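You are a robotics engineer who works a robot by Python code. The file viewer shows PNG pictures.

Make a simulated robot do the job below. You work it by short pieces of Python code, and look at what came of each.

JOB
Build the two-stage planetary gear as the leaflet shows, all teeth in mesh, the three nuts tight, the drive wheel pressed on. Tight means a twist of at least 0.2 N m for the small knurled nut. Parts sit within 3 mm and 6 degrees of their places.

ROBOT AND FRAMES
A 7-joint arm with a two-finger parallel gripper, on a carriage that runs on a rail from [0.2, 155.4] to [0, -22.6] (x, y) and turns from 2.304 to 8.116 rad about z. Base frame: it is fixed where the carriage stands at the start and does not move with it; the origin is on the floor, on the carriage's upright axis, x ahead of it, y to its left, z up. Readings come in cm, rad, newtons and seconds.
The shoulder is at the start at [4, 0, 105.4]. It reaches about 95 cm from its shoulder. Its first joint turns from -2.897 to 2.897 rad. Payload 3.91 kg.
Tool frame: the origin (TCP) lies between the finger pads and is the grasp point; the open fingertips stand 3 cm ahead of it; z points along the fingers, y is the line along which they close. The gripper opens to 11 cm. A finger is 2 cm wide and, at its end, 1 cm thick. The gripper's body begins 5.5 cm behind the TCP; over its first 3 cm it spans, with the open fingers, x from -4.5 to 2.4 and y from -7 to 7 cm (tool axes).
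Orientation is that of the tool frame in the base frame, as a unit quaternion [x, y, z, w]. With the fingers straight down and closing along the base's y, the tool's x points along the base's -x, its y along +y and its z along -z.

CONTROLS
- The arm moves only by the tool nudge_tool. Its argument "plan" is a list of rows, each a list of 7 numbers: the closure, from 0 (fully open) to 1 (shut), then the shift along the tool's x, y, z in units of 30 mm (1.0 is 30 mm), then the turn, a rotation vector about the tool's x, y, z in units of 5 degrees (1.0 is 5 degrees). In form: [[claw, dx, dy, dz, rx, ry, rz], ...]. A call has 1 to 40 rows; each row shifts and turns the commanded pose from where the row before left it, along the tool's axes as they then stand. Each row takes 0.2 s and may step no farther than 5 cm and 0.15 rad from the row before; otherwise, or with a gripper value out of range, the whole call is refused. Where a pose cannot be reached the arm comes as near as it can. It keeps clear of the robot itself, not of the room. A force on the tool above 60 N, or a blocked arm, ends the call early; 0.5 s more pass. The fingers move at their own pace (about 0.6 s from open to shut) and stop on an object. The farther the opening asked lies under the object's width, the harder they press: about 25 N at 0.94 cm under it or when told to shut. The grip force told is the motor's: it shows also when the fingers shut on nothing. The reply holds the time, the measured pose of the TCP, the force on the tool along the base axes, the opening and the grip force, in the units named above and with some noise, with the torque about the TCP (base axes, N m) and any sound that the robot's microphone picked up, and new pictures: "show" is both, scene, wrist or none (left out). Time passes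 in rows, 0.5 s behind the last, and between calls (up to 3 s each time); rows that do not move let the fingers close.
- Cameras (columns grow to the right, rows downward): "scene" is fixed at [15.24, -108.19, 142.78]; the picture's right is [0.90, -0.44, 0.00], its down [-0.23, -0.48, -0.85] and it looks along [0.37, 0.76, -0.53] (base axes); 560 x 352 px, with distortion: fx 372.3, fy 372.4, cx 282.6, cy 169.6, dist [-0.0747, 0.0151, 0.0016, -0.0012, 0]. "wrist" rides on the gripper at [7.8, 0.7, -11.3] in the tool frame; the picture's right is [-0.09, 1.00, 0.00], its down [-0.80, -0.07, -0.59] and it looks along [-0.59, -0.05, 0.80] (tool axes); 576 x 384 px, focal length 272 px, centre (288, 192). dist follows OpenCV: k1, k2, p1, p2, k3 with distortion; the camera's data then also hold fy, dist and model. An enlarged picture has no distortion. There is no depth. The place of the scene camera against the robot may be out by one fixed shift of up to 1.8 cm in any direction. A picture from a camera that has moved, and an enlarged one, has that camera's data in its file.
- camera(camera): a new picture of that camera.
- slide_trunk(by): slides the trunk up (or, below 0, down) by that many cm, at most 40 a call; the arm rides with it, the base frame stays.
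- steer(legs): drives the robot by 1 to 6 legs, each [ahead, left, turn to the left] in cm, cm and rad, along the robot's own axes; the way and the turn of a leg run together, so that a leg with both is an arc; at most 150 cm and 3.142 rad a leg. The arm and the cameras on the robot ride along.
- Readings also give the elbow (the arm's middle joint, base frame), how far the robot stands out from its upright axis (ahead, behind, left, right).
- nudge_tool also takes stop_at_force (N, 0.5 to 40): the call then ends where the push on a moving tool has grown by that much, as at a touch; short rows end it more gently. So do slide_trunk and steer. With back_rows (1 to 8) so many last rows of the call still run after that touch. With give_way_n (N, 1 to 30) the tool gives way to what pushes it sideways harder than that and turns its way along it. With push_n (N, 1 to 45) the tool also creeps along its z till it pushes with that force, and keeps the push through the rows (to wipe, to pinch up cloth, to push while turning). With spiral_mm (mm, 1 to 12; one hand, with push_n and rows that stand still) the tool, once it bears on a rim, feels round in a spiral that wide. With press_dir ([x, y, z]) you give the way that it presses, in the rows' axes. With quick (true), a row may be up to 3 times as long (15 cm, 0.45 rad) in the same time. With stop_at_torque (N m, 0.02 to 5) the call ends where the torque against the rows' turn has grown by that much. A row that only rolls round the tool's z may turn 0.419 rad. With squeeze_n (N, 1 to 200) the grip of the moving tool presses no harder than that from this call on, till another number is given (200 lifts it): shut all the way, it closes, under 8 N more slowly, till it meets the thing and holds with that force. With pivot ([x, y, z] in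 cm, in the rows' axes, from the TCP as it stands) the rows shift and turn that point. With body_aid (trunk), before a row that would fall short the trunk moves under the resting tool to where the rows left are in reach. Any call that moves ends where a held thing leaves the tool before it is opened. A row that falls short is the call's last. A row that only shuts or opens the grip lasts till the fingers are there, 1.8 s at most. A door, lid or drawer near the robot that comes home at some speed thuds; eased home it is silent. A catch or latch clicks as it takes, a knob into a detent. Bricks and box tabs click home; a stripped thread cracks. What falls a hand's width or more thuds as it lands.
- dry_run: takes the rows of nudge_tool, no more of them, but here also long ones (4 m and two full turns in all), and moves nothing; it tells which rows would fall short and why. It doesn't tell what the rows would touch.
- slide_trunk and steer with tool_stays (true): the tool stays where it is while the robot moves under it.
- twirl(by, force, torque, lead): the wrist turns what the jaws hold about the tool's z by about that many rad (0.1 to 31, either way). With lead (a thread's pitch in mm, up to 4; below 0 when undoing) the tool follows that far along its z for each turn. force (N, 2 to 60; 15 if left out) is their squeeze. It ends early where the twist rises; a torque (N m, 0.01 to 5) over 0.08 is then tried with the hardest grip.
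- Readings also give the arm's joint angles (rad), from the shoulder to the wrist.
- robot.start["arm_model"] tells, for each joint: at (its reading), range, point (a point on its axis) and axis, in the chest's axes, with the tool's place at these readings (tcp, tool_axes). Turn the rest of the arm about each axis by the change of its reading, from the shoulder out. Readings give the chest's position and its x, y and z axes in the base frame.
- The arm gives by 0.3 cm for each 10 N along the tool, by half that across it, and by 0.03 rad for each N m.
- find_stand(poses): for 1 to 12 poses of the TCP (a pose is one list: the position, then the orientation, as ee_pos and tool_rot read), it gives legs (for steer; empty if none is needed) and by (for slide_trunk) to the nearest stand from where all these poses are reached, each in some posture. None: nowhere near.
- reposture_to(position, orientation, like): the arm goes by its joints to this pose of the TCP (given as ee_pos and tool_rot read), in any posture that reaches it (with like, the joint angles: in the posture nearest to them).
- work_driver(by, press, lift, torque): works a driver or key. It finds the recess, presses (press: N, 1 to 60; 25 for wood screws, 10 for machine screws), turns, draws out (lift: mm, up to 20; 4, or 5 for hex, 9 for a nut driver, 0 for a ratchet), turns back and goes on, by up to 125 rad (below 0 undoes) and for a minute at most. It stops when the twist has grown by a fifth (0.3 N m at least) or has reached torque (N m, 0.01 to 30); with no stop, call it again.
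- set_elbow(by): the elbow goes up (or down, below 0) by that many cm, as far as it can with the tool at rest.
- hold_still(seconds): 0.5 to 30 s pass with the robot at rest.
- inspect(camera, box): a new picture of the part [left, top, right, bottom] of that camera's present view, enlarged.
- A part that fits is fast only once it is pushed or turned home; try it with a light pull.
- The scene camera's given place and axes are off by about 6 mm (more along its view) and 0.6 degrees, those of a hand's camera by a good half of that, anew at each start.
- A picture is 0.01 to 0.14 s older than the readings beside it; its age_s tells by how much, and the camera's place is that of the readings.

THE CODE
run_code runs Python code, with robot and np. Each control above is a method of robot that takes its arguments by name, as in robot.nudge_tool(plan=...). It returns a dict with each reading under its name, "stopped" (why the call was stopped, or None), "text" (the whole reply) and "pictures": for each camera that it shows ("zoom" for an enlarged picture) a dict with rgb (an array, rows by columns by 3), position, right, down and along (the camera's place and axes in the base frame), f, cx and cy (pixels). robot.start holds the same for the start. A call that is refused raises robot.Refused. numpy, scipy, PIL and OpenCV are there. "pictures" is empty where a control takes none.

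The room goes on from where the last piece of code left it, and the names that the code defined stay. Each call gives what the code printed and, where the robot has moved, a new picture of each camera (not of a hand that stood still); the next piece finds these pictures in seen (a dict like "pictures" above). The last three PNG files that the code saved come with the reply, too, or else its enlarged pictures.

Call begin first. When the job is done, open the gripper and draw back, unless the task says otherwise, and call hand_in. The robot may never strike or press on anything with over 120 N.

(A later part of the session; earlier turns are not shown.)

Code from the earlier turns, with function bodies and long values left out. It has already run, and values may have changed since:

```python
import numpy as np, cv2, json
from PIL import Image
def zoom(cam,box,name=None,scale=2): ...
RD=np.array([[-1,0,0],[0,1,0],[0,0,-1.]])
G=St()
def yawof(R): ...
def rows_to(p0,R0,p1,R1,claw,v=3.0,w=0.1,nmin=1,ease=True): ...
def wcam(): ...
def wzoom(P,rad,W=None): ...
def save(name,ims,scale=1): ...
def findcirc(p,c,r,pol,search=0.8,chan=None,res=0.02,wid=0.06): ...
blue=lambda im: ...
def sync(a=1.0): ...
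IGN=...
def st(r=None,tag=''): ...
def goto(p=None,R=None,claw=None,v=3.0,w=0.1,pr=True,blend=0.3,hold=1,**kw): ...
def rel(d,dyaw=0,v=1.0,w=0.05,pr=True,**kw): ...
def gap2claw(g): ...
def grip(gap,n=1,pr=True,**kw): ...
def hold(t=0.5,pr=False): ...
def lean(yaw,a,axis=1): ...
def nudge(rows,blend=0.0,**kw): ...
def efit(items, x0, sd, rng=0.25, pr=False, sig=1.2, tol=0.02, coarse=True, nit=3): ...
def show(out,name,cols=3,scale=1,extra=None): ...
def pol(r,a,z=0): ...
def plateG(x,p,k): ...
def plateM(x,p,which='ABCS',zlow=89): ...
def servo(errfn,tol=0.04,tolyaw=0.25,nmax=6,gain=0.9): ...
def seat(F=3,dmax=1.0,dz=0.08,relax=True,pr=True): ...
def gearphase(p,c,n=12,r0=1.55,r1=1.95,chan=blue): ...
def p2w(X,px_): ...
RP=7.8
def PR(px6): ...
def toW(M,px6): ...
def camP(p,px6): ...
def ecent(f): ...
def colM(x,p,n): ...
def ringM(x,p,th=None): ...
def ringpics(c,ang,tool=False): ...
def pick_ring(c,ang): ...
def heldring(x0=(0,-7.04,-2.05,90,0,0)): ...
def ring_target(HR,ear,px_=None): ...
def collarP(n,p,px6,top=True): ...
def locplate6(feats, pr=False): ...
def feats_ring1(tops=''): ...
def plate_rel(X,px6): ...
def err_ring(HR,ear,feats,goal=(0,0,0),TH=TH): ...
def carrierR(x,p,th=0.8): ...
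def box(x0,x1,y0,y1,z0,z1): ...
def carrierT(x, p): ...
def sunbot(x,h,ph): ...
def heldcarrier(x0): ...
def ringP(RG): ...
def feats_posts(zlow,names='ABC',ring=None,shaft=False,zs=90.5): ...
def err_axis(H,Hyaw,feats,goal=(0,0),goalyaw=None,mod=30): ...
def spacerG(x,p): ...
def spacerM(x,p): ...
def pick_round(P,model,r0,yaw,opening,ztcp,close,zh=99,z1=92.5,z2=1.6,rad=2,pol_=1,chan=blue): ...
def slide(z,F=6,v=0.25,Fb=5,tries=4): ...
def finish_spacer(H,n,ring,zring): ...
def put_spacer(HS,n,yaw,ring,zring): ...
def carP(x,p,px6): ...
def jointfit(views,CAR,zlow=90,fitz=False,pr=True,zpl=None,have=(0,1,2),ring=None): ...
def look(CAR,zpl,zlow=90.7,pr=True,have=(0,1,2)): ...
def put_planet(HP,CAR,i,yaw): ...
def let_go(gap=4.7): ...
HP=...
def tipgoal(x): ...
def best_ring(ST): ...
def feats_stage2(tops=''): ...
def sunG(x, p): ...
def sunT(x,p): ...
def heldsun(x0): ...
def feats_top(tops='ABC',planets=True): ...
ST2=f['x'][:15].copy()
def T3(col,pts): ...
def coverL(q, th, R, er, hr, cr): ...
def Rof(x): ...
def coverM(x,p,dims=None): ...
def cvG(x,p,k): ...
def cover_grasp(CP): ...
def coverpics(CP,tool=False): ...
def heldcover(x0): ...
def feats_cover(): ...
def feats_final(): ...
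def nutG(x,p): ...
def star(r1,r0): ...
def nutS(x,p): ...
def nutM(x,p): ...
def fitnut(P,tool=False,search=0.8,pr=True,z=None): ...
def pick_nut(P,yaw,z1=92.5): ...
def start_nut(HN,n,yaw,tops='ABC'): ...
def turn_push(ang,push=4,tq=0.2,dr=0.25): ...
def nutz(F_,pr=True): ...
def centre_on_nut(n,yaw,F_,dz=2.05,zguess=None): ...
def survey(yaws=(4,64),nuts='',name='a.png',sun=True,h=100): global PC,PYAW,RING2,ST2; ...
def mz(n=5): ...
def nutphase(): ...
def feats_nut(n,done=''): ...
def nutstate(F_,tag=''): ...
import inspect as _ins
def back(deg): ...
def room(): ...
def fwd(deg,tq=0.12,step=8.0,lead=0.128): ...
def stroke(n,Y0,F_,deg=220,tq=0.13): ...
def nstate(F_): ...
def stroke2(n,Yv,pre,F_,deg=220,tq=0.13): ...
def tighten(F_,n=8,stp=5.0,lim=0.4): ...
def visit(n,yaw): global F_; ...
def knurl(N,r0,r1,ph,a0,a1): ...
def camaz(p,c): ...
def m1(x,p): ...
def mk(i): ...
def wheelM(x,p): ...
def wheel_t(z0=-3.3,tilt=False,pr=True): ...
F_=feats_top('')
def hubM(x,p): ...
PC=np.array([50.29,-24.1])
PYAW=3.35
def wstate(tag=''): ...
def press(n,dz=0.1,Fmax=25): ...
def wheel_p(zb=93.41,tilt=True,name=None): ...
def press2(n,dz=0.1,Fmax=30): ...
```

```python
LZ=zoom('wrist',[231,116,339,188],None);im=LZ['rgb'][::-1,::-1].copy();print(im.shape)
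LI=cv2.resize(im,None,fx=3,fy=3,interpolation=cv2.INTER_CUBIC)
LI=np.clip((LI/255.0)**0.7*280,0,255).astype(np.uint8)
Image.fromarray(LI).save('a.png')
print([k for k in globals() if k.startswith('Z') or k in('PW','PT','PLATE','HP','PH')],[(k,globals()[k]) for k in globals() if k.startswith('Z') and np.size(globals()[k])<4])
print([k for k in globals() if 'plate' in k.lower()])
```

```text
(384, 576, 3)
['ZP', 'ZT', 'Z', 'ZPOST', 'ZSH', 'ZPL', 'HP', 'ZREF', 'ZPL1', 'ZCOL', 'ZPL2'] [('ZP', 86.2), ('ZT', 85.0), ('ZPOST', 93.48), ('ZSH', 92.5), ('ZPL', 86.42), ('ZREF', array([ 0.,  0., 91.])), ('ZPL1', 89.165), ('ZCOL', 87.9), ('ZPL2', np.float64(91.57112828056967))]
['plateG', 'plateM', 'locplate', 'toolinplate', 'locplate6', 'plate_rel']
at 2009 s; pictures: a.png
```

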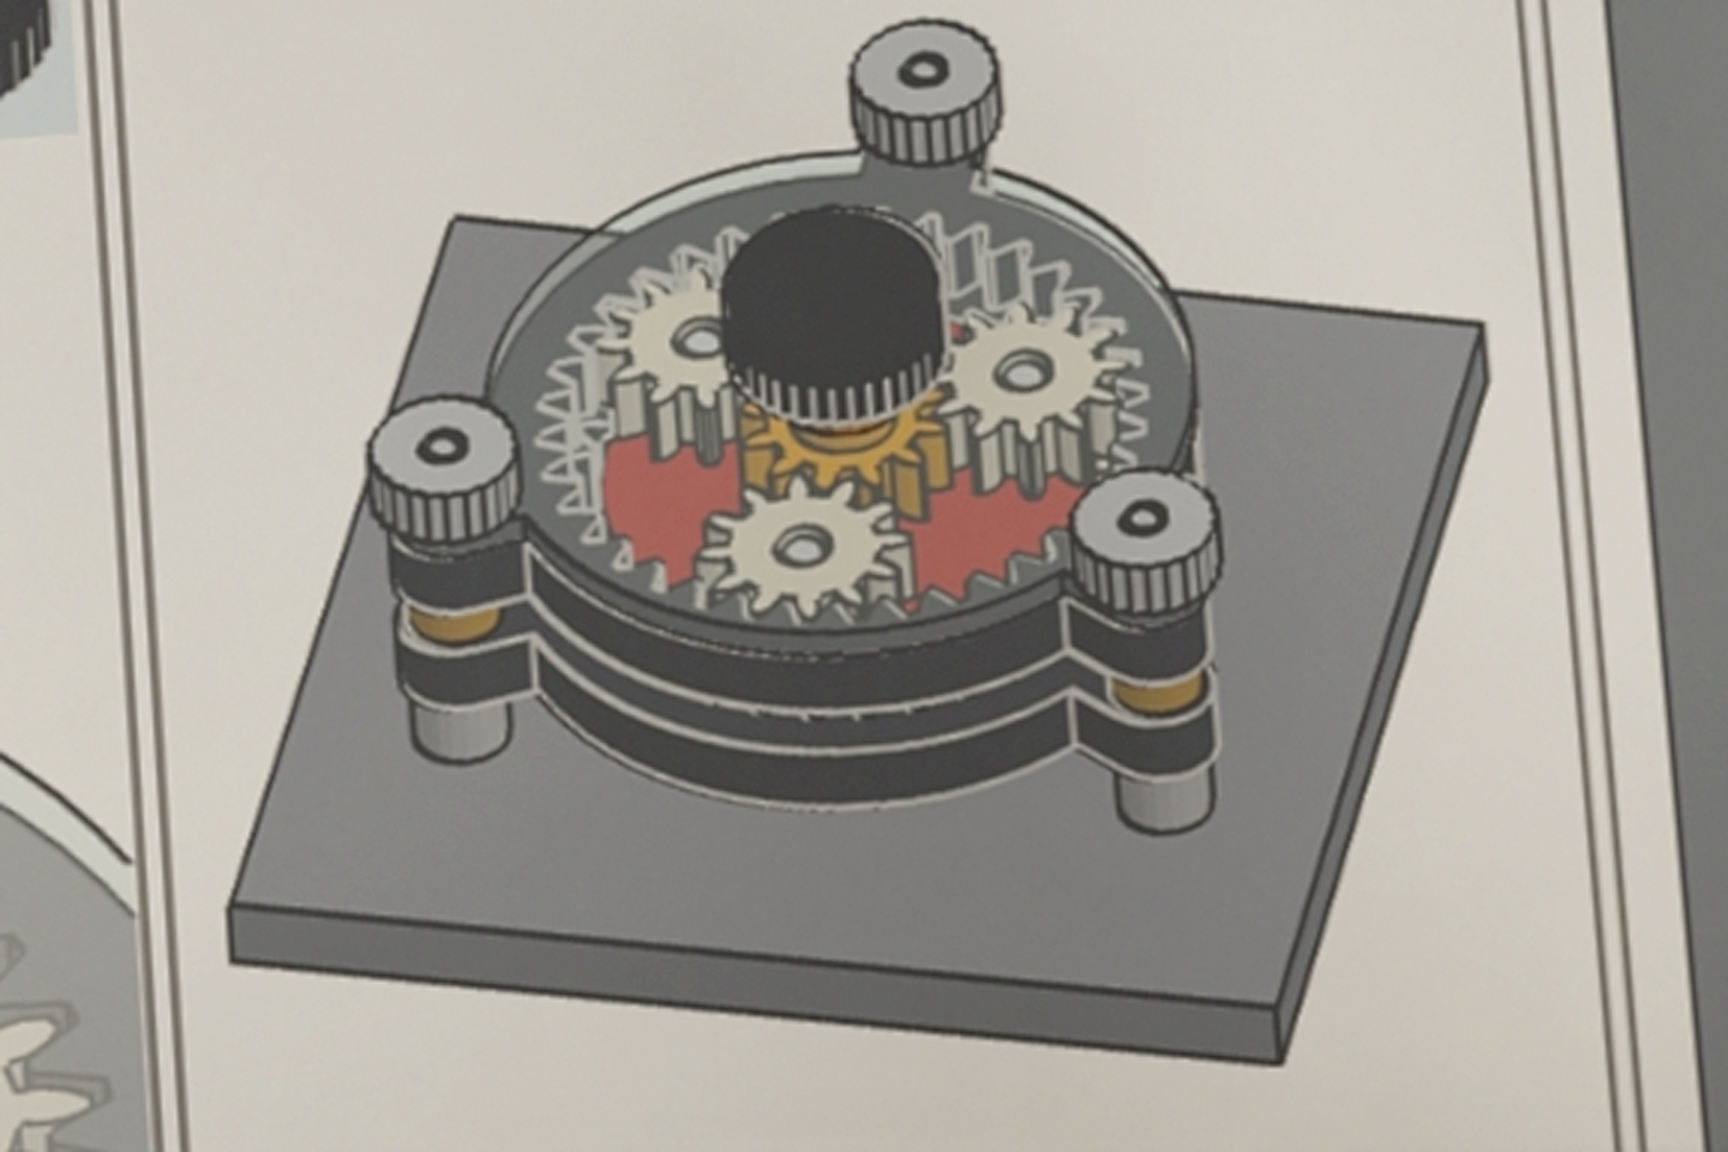

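```python
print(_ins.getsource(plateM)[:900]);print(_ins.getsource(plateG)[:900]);print(HP)
from scipy.optimize import least_squares
def pts3(q):
    a,hx0,hx1,hy=q
    return np.array([pol(RP,0,93.48),pol(RP,120,93.48),pol(RP,240,93.48),pol(RP,120,86.2),pol(RP,240,86.2),
      pol(3.6,60+a,91.58),pol(3.6,180+a,91.58),pol(3.6,300+a,91.58),
      [hx1,hy,86.2],[hx1,-hy,86.2],[-hx0,hy,86.2],[-hx0,-hy,86.2],[-hx0,hy,85.0],[-hx0,-hy,85.0],[hx1,-hy,85.0]])-[0,0,90]
uv=np.array([(923,69),(441,446),(1142,519),(462,728),(1165,797),(702,340),(805,546),(1024,372),(457,217),(1481,324),(231,905),(1277,1006),(233,962),(1281,1063),(1488,380)],float)
def PJ(c,X):
    Pm=np.r_[c,1].reshape(3,4);h=np.c_[X,np.ones(len(X))]@Pm.T;return h[:,:2]/h[:,2:]
X=pts3([0,10,10,10]);A=np.linalg.lstsq(np.c_[X,np.ones(len(X))],uv,rcond=None)[0].T
s=least_squares(lambda v:(PJ(v[:11],pts3(v[11:]))-uv).ravel(),np.r_[A.ravel(),0,0,0,0,10,10,10],x_scale='jac')
print(s.x[11:],np.round(s.fun,1))
out=LI.copy();th=np.radians(np.arange(0,360,4))
def ring(r,z,col):
    for u in PJ(s.x[:11],np.c_[r*np.cos(th),r*np.sin(th),0*th+z-90]): cv2.circle(out,(int(u[0]),int(u[1])),1,col,-1)
ring(2.04,93.42,(255,0,0));ring(2.05,93.42+1.71,(255,0,0));ring(1.25,92.23,(0,0,255))
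for zb in np.arange(92.4,93.7,0.1):
    U=PJ(s.x[:11],np.c_[2.04*np.cos(th),2.04*np.sin(th),0*th+zb-90]);V=PJ(s.x[:11],np.c_[2.0*np.cos(th),2.0*np.sin(th),0*th+zb+1.8-90]);print('%.1f front %.0f far top %.0f x %.0f %.0f'%(zb,U[:,1].max(),V[:,1].min(),U[:,0].min(),U[:,0].max()))
Image.fromarray(out[150:550,580:1100]).resize((1300,1000),Image.BICUBIC).save('a.png')
```

```text
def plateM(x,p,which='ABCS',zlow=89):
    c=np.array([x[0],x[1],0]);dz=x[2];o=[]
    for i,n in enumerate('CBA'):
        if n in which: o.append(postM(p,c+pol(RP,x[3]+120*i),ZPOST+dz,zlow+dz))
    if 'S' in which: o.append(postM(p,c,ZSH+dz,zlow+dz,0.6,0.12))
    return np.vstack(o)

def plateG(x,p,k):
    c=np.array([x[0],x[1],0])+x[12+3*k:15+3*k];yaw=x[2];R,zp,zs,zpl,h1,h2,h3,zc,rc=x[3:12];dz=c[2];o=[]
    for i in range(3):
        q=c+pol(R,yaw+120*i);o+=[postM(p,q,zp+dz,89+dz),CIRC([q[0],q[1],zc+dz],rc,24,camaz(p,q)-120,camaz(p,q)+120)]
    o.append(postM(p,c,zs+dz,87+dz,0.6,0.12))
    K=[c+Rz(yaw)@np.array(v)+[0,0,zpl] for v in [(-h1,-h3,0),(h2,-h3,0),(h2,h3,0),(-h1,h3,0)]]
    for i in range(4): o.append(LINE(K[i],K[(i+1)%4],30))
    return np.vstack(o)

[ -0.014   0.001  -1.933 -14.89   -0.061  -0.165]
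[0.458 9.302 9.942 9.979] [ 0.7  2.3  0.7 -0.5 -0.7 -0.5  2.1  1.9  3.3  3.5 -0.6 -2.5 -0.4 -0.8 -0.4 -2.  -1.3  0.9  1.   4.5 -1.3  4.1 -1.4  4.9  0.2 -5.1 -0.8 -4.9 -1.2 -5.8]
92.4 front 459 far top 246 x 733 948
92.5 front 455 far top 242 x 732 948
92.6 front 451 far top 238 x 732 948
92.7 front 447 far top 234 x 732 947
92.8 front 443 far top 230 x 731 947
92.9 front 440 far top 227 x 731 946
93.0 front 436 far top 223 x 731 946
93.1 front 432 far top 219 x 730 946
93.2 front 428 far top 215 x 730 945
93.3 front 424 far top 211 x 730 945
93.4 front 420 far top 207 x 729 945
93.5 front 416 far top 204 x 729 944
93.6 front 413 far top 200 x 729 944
at 2009 s; pictures: a.png
```

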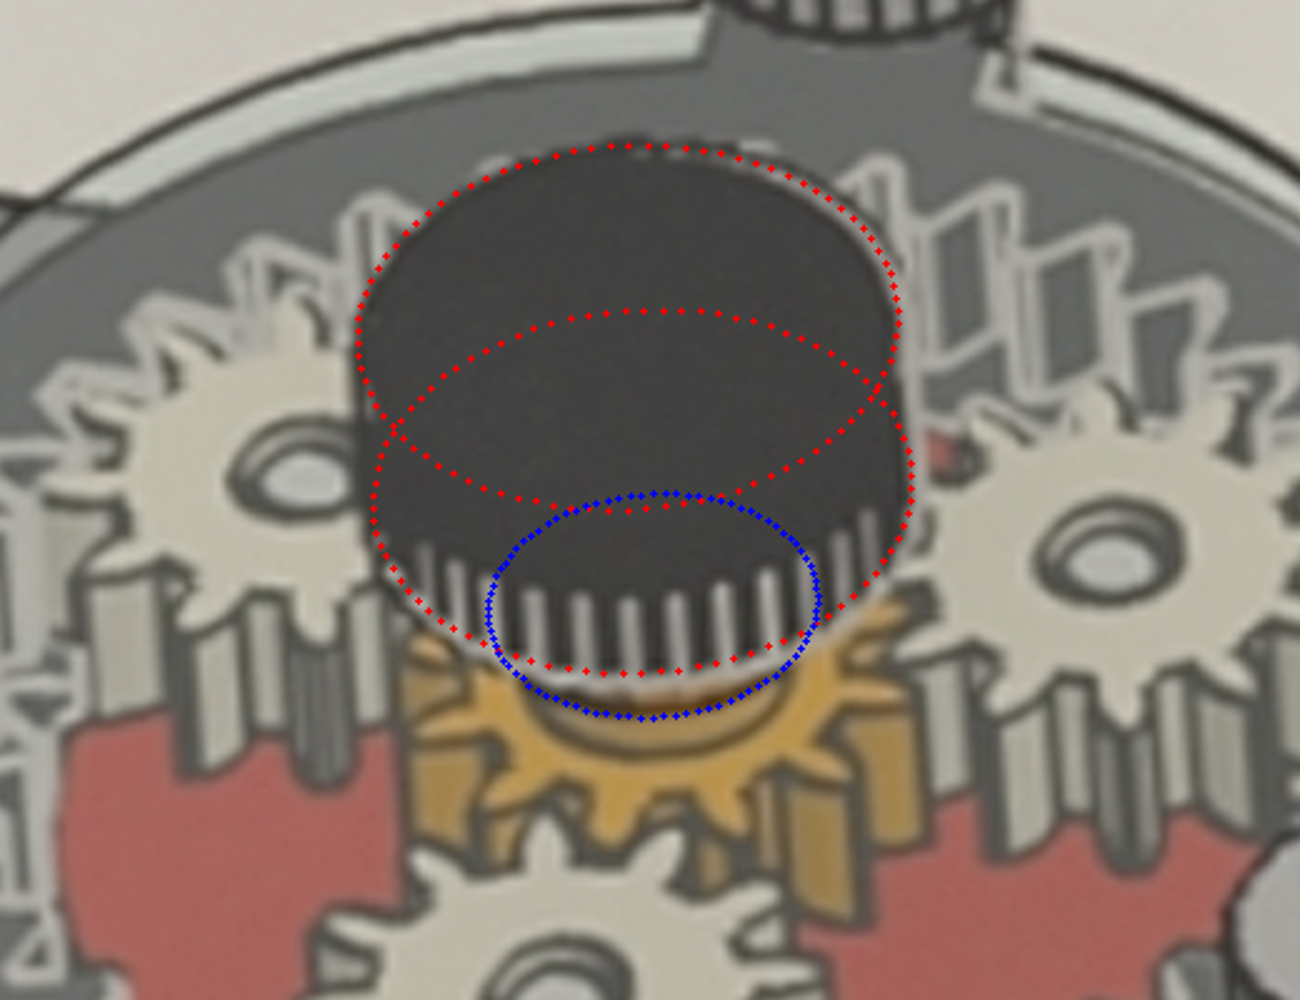

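```python
print(IGN)
goto([66,-36,103],0,pr=False);goto([PC[0],PC[1],103],63.5,claw=gap2claw(5.6),pr=False);goto([None,None,99.6],v=1,pr=False)
g,px6=wheel_p()
r=goto([None,None,96.8],v=0.35,blend=0,stop_at_force=4)
if not r['stopped']:
    for k in range(8):
        hold();wcam();f=wheel_t(-3.38,False,False);e=f['x'];print(e)
        if abs(e[0])<0.06 and abs(e[1])<0.05: break
        rel((G.R@RD.T@e)*[0.7,0.7,0],pr=False)
    G.wz=e[2];grip(2.6,n=2,pr=False);c=wstate('gripped')
    for k in range(12):
        f=np.array(G.last['mean force']);lat=np.clip(f[:2]*0.008,-0.04,0.04)*(np.abs(f[:2])>1.5)
        r=nudge(rows_to(G.cp,G.cR,G.cp+np.r_[lat,0.07],G.cR,G.claw)+[[G.claw,0,0,0,0,0,0]]*3)
        c=wstate('aim %.2f'%G.cp[2])
        if G.last['mean force'][2]<-4 or c[2]>94.0: break
```

```text
('stopped', 'text', 't', 'ee_pos', 'tool_rot', 'ft_force', 'mean force', 'moment', 'finger_gap', 'gripper_force', 'joint angles', 'elbow', 'trunk travel left (down, up)', 'robot x, y, heading', 'stands out', 'chest position', 'chest axes', 'pictures', "joints allow a turn about the tool's z of")
wheel in plate [-0.075 -0.051 93.477  0.636 -0.474] sd [0.01  0.011 0.019 0.715 0.614] inl 1.00 plate [ 50.279 -24.048   0.031   2.963] 0.59
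 t 2019.6 p [50.29, -24.08, 96.75] yaw 63.34 z [ 0.006 -0.001 -1.   ] F [0.1, 0.0, 0.2] M [-0.02, 0.01, -0.01] gap 5.53 0.1  
[-0.02   0.098 -3.293]
[-0.018  0.095 -3.295]
[ 0.029  0.032 -3.271]
gripped wheel in hand [ 0.041  0.008 -3.278] 0.97 bottom in plate [-0.05  -0.053 93.422] plate 0.57 F [-0.07, 0.31, -0.04] M [0.04, 0.03, 0.03] gap 4.03 z 96.69
aim 96.87 wheel in hand [ 0.039  0.008 -3.273] 0.98 bottom in plate [-0.051 -0.055 93.425] plate 0.56 F [0.39, -0.06, -0.06] M [0.01, 0.0, 0.0] gap 4.03 z 96.69
aim 96.94 wheel in hand [ 0.043  0.007 -3.279] 0.97 bottom in plate [-0.08  -0.043 93.468] plate 0.57 F [1.11, -0.89, -2.85] M [-0.03, -0.03, -0.04] gap 4.03 z 96.74
aim 97.01 wheel in hand [ 0.039  0.008 -3.274] 0.99 bottom in plate [-0.079 -0.048 93.476] plate 0.56 F [-0.13, -0.23, -5.88] M [0.01, 0.03, 0.0] gap 4.03 z 96.75
at 2028 s; pictures: scene, wrist, 4398_zoom.png, 4399_zoom.png, 4400_zoom.png
```

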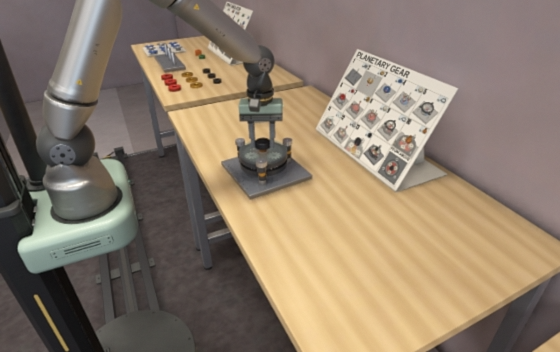

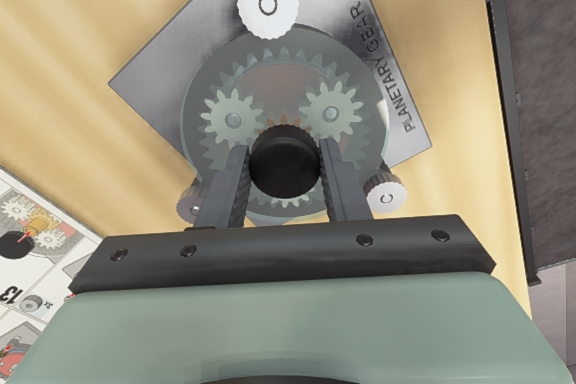

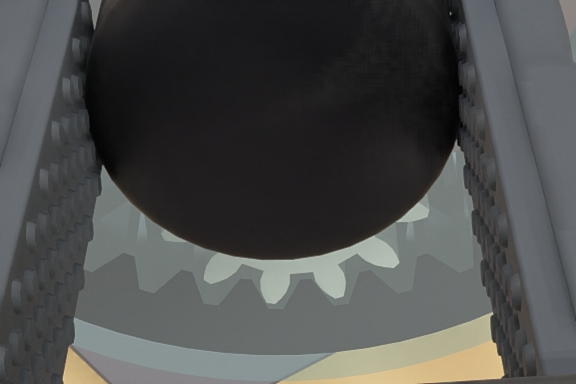

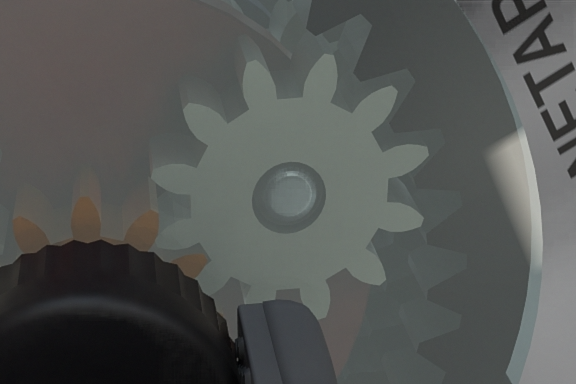

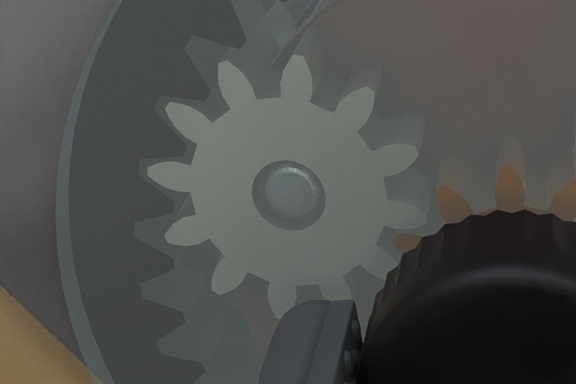

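```python
print(seat(2.5,0.5,0.06));rel([0,0,0.08],pr=False);c=wstate('neutral')
def planets_now():
    hold();wcam();o=[]
    for i in (1,2):
        P=p2w(np.r_[ST2[3+3*i:5+3*i],91.58],[*PC,0,PYAW]);z=wzoom(P,2.9);c=findcirc(z,P,0.53,1,0.9,blue,wid=0.15);ph=gearphase(z,c)
        o.append((round(float(np.degrees(np.arctan2(c[1]-PC[1],c[0]-PC[0]))-PYAW),1),round(float(ph-PYAW),1)))
    return o
print('start',planets_now())
r=nudge([[G.claw,0,0,0,0,0,0.4]]*10+[[G.claw,0,0,0,0,0,0]],stop_at_torque=0.12);st(r)
print('turned',planets_now());save('a.png',[G.W],1)
y=yawof(G.R)
r=nudge([[G.claw,0,0,0,0,0,-(63.5-y)/50]]*10+[[G.claw,0,0,0,0,0,0]],stop_at_torque=0.12);st(r)
print('back',planets_now())
```

```text
seat [(96.75, [-0.89, -0.11, -5.75]), (96.75, [-0.64, -0.23, -2.89]), (96.72, [0.07, 0.03, 0.2]), (96.69, [-0.32, 0.13, 0.05]), (96.69, [-0.35, 0.05, 0.02]), (96.69, [-0.95, -2.04, 2.49]), (96.69, [-0.83, -0.73, 4.67])]
True
neutral wheel in hand [ 0.041  0.008 -3.276] 0.97 bottom in plate [-0.049 -0.035 93.42 ] plate 0.57 F [0.05, -0.71, 2.73] M [-0.02, 0.03, -0.03] gap 4.03 z 96.69
start [(-181.5, -15.1), (-59.5, -15.0)]
 t 2039.8 p [50.11, -24.16, 96.69] yaw 43.79 z [ 0.004  0.001 -1.   ] F [0.1, 0.7, 0.2] M [0.05, 0.01, 0.01] gap 4.03 25.2  
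turned [(-183.1, -3.7), (-64.8, -5.8)]
 t 2042.6 p [50.13, -24.16, 96.69] yaw 63.09 z [ 0.003 -0.001 -1.   ] F [0.1, -0.4, 0.0] M [0.01, 0.01, 0.01] gap 4.03 24.8  
back [(-182.4, -11.3), (-59.5, -12.1)]
at 2043 s; pictures: scene, wrist, a.png
```

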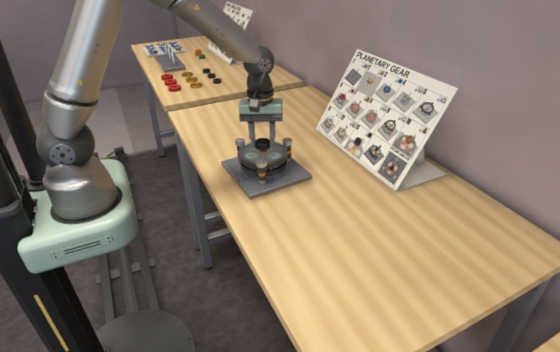

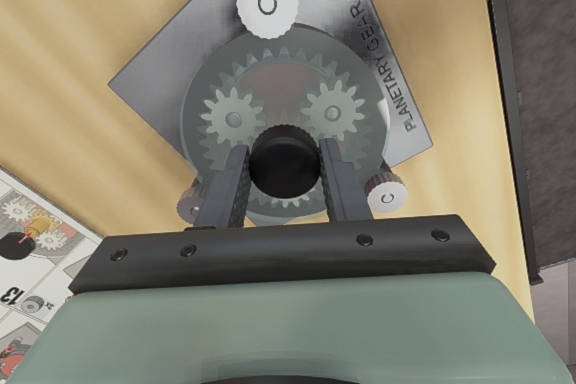

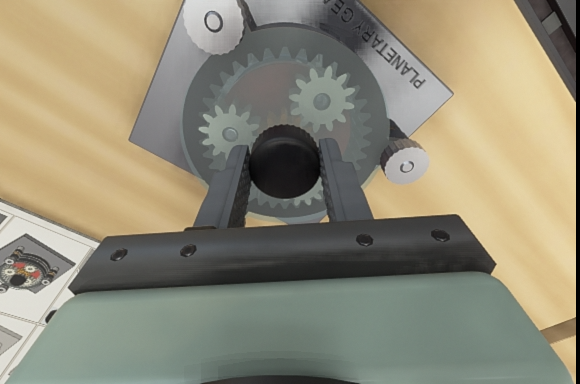

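```python
grip(5.8,n=2);sync();goto([None,None,100.5],v=0.7,pr=False)
ST2_old=ST2.copy()
survey((64,4),nuts='BAC',sun=False,name='a.png',h=100.5)
g,px6=wheel_p(name=None)
print(np.degrees(np.arctan2(ST2[4:12:3],ST2[3:12:3])))
```

```text
t 2044.0 p [50.13, -24.16, 96.69] yaw 63.09 z [ 0.006 -0.001 -1.   ] F [-0.28, 0.36, 0.05] M [-0.01, -0.01, 0.0] gap 5.76 0.0  
fit [ 50.328 -24.08   -0.024   3.451  -0.009   0.   ] sd [0.006 0.008 0.015 0.054 0.092 0.081] inl 0.68 [(18, 29), (31, 43), (29, 43)]
fit [ 50.318 -24.165   0.035   3.398   0.001  -0.015] sd [0.007 0.004 0.014 0.05  0.093 0.077] inl 0.67 [(27, 43), (30, 43), (29, 43)]
plate [ 50.323 -24.122] 3.424520188743296
planet 0 [ 1.869  3.11  91.593  0.603] ring phase err 13.60 inl 0.25
planet 1 [ -3.622   0.118  91.565 -10.952] ring phase err 0.30 inl 0.99
planet 2 [  1.751  -3.152  91.555 -12.326] ring phase err 0.78 inl 0.88
cover [-0.013  0.008 92.216  0.265  0.109  0.261] inl 0.41
nut B [-0.006  0.008 93.43  -7.088  0.437 -0.061] inl 0.93
nut A [ 0.033  0.022 93.383 -4.355 -0.424 -0.354] inl 1.00
nut C [ 0.001  0.046 93.406 -4.243  0.087 -0.115] inl 0.93
wheel in plate [-0.08   0.073 93.447 -0.486 -0.572] sd [0.012 0.009 0.02  0.495 0.796] inl 0.99 plate [ 50.329 -24.165   0.022   3.378] 0.71
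[ 58.999 178.129 -60.949]
at 2052 s; pictures: scene, wrist, a.png
```

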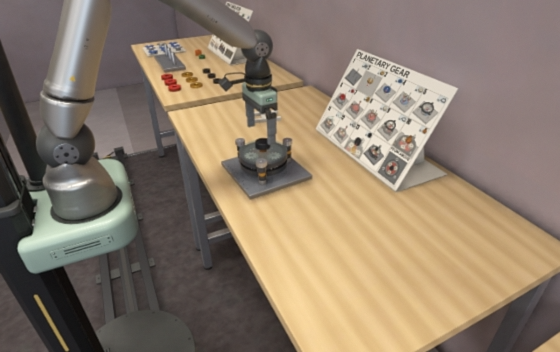

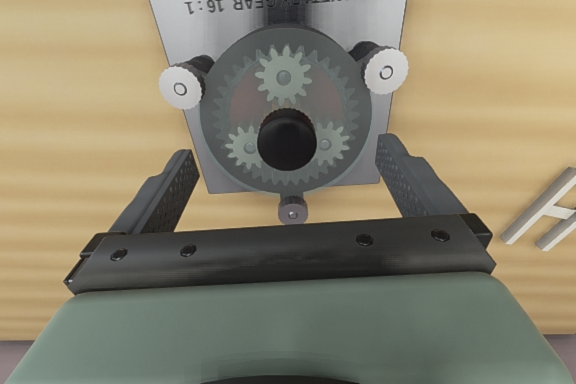

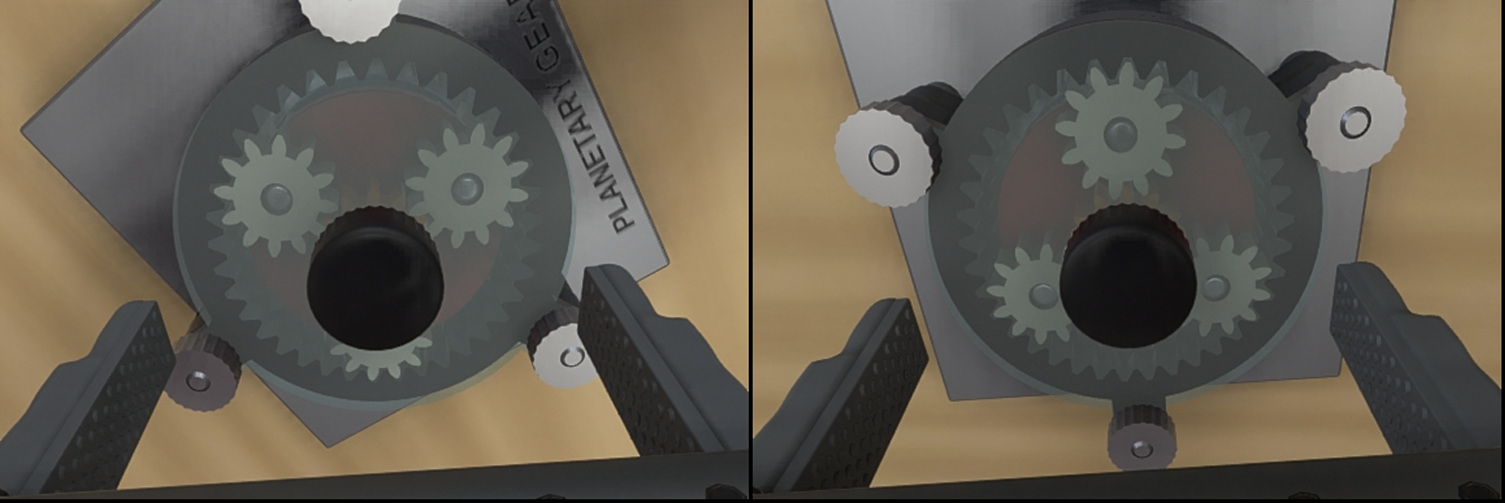

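```python
ST2[3:6]=[1.89,3.07,-11.5]
goto([None,None,100.5],-60,pr=False)
survey((-116,-80),nuts='BAC',sun=False,name='a.png',h=100.5)
```

```text
fit [ 50.311 -24.014   0.099   3.445   0.019  -0.004] sd [0.006 0.008 0.016 0.061 0.081 0.092] inl 0.54 [(17, 43), (23, 43), (30, 43)]
fit [ 50.207 -24.076   0.024   3.447   0.022  -0.006] sd [0.005 0.008 0.016 0.057 0.088 0.088] inl 0.58 [(24, 43), (24, 43), (26, 42)]
plate [ 50.259 -24.045] 3.4457235324530497
planet 0 [  1.877   3.11   91.577 -13.477] ring phase err -0.70 inl 1.00
planet 1 [ -3.621   0.123  91.598 -11.014] ring phase err 0.09 inl 0.83
planet 2 [  1.738  -3.16   91.57  -12.385] ring phase err 0.25 inl 0.69
cover [-0.016  0.011 92.219  0.346  0.133  0.138] inl 0.39
nut B [ 0.022  0.025 93.469 -7.272 -0.054  0.422] inl 1.00
nut A [ 0.031  0.047 93.437 -4.36  -0.227  0.137] inl 1.00
nut C [ 0.011  0.035 93.4   -4.32  -0.401 -0.284] inl 0.81
at 2060 s; pictures: scene, wrist, a.png
```

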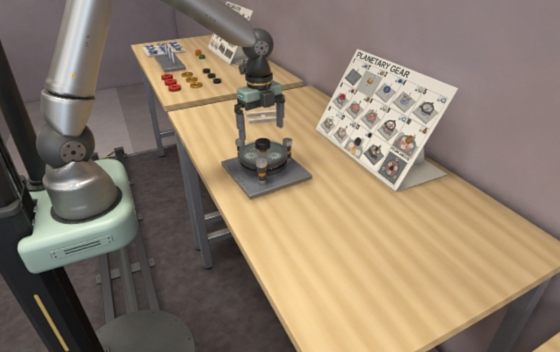

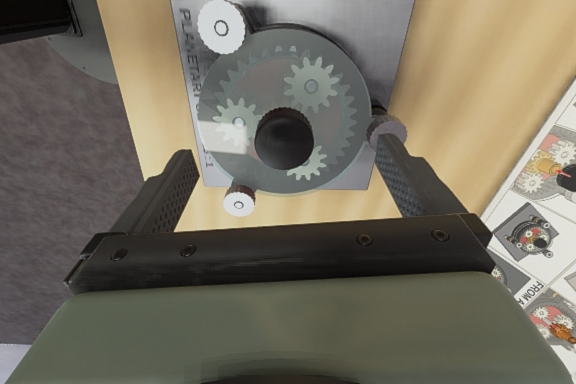

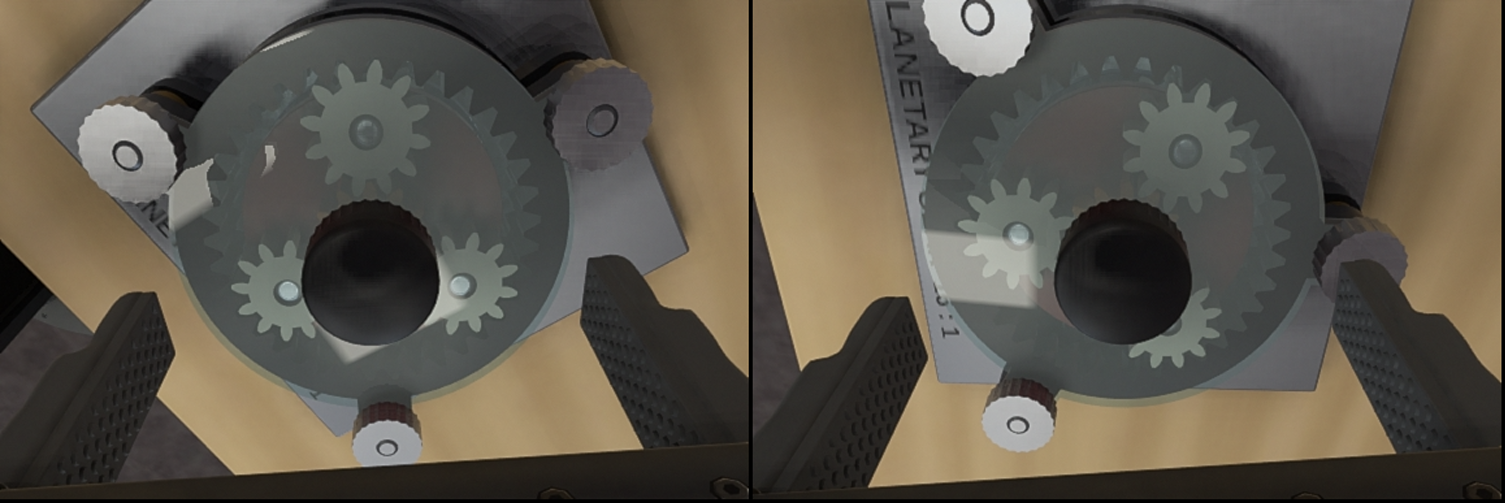

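```python
goto([None,None,112],claw=0,v=2,pr=False);goto([44,-45,118],0,pr=False);hold(1.5,True)
z1=zoom('scene',[210,122,324,200],None);z2=zoom('scene',[170,70,440,240],None)
save('a.png',[z1,z2],1.5)
```

```text
t 2067.7 p [44.13, -44.82, 117.89] yaw -0.00 z [ 0.002  0.    -1.   ] F [0.13, -0.31, -0.02] M [0.01, 0.03, -0.01] gap 10.97 0.0
at 2068 s; pictures: scene, wrist, a.png
```

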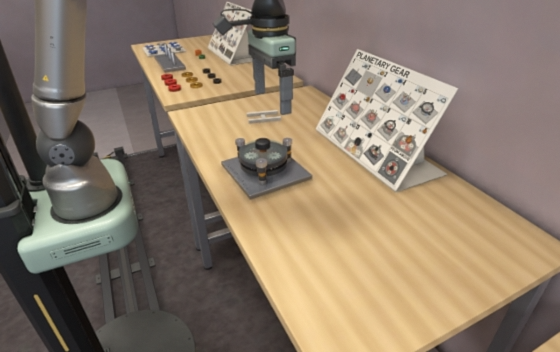

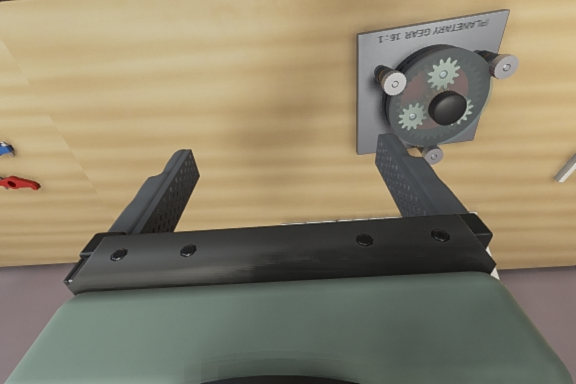

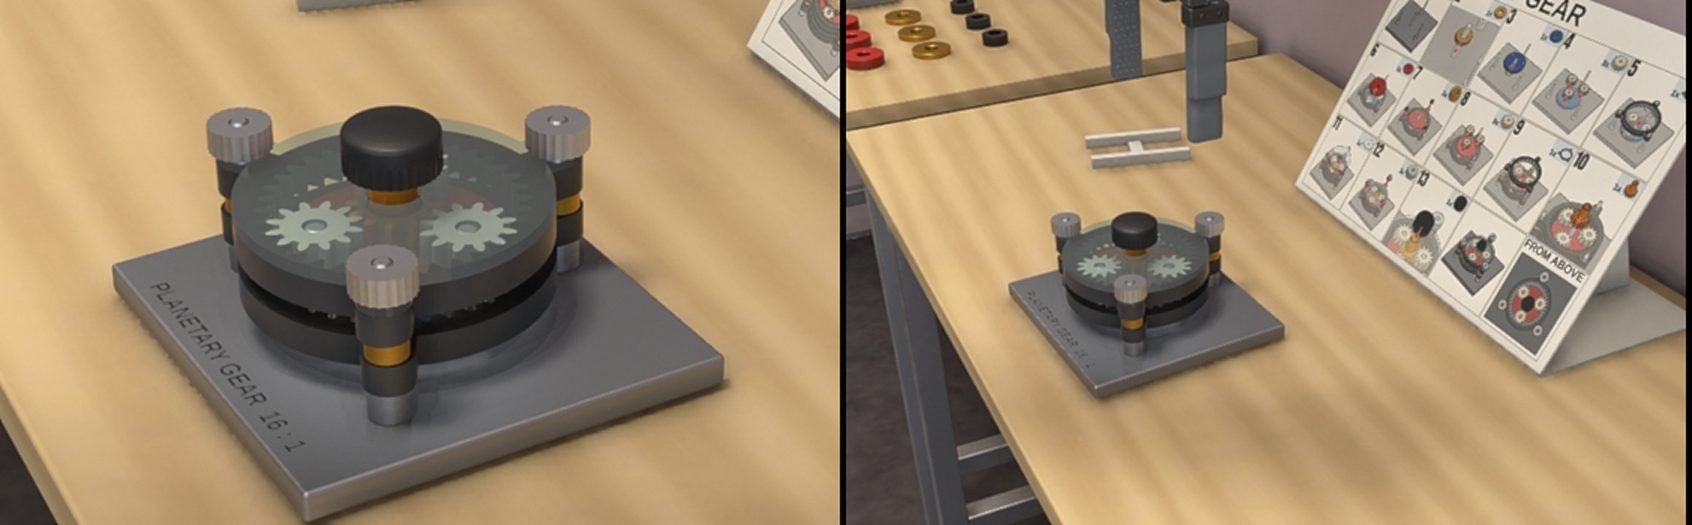

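Request:
hand_in()

```text
Handed in.
```

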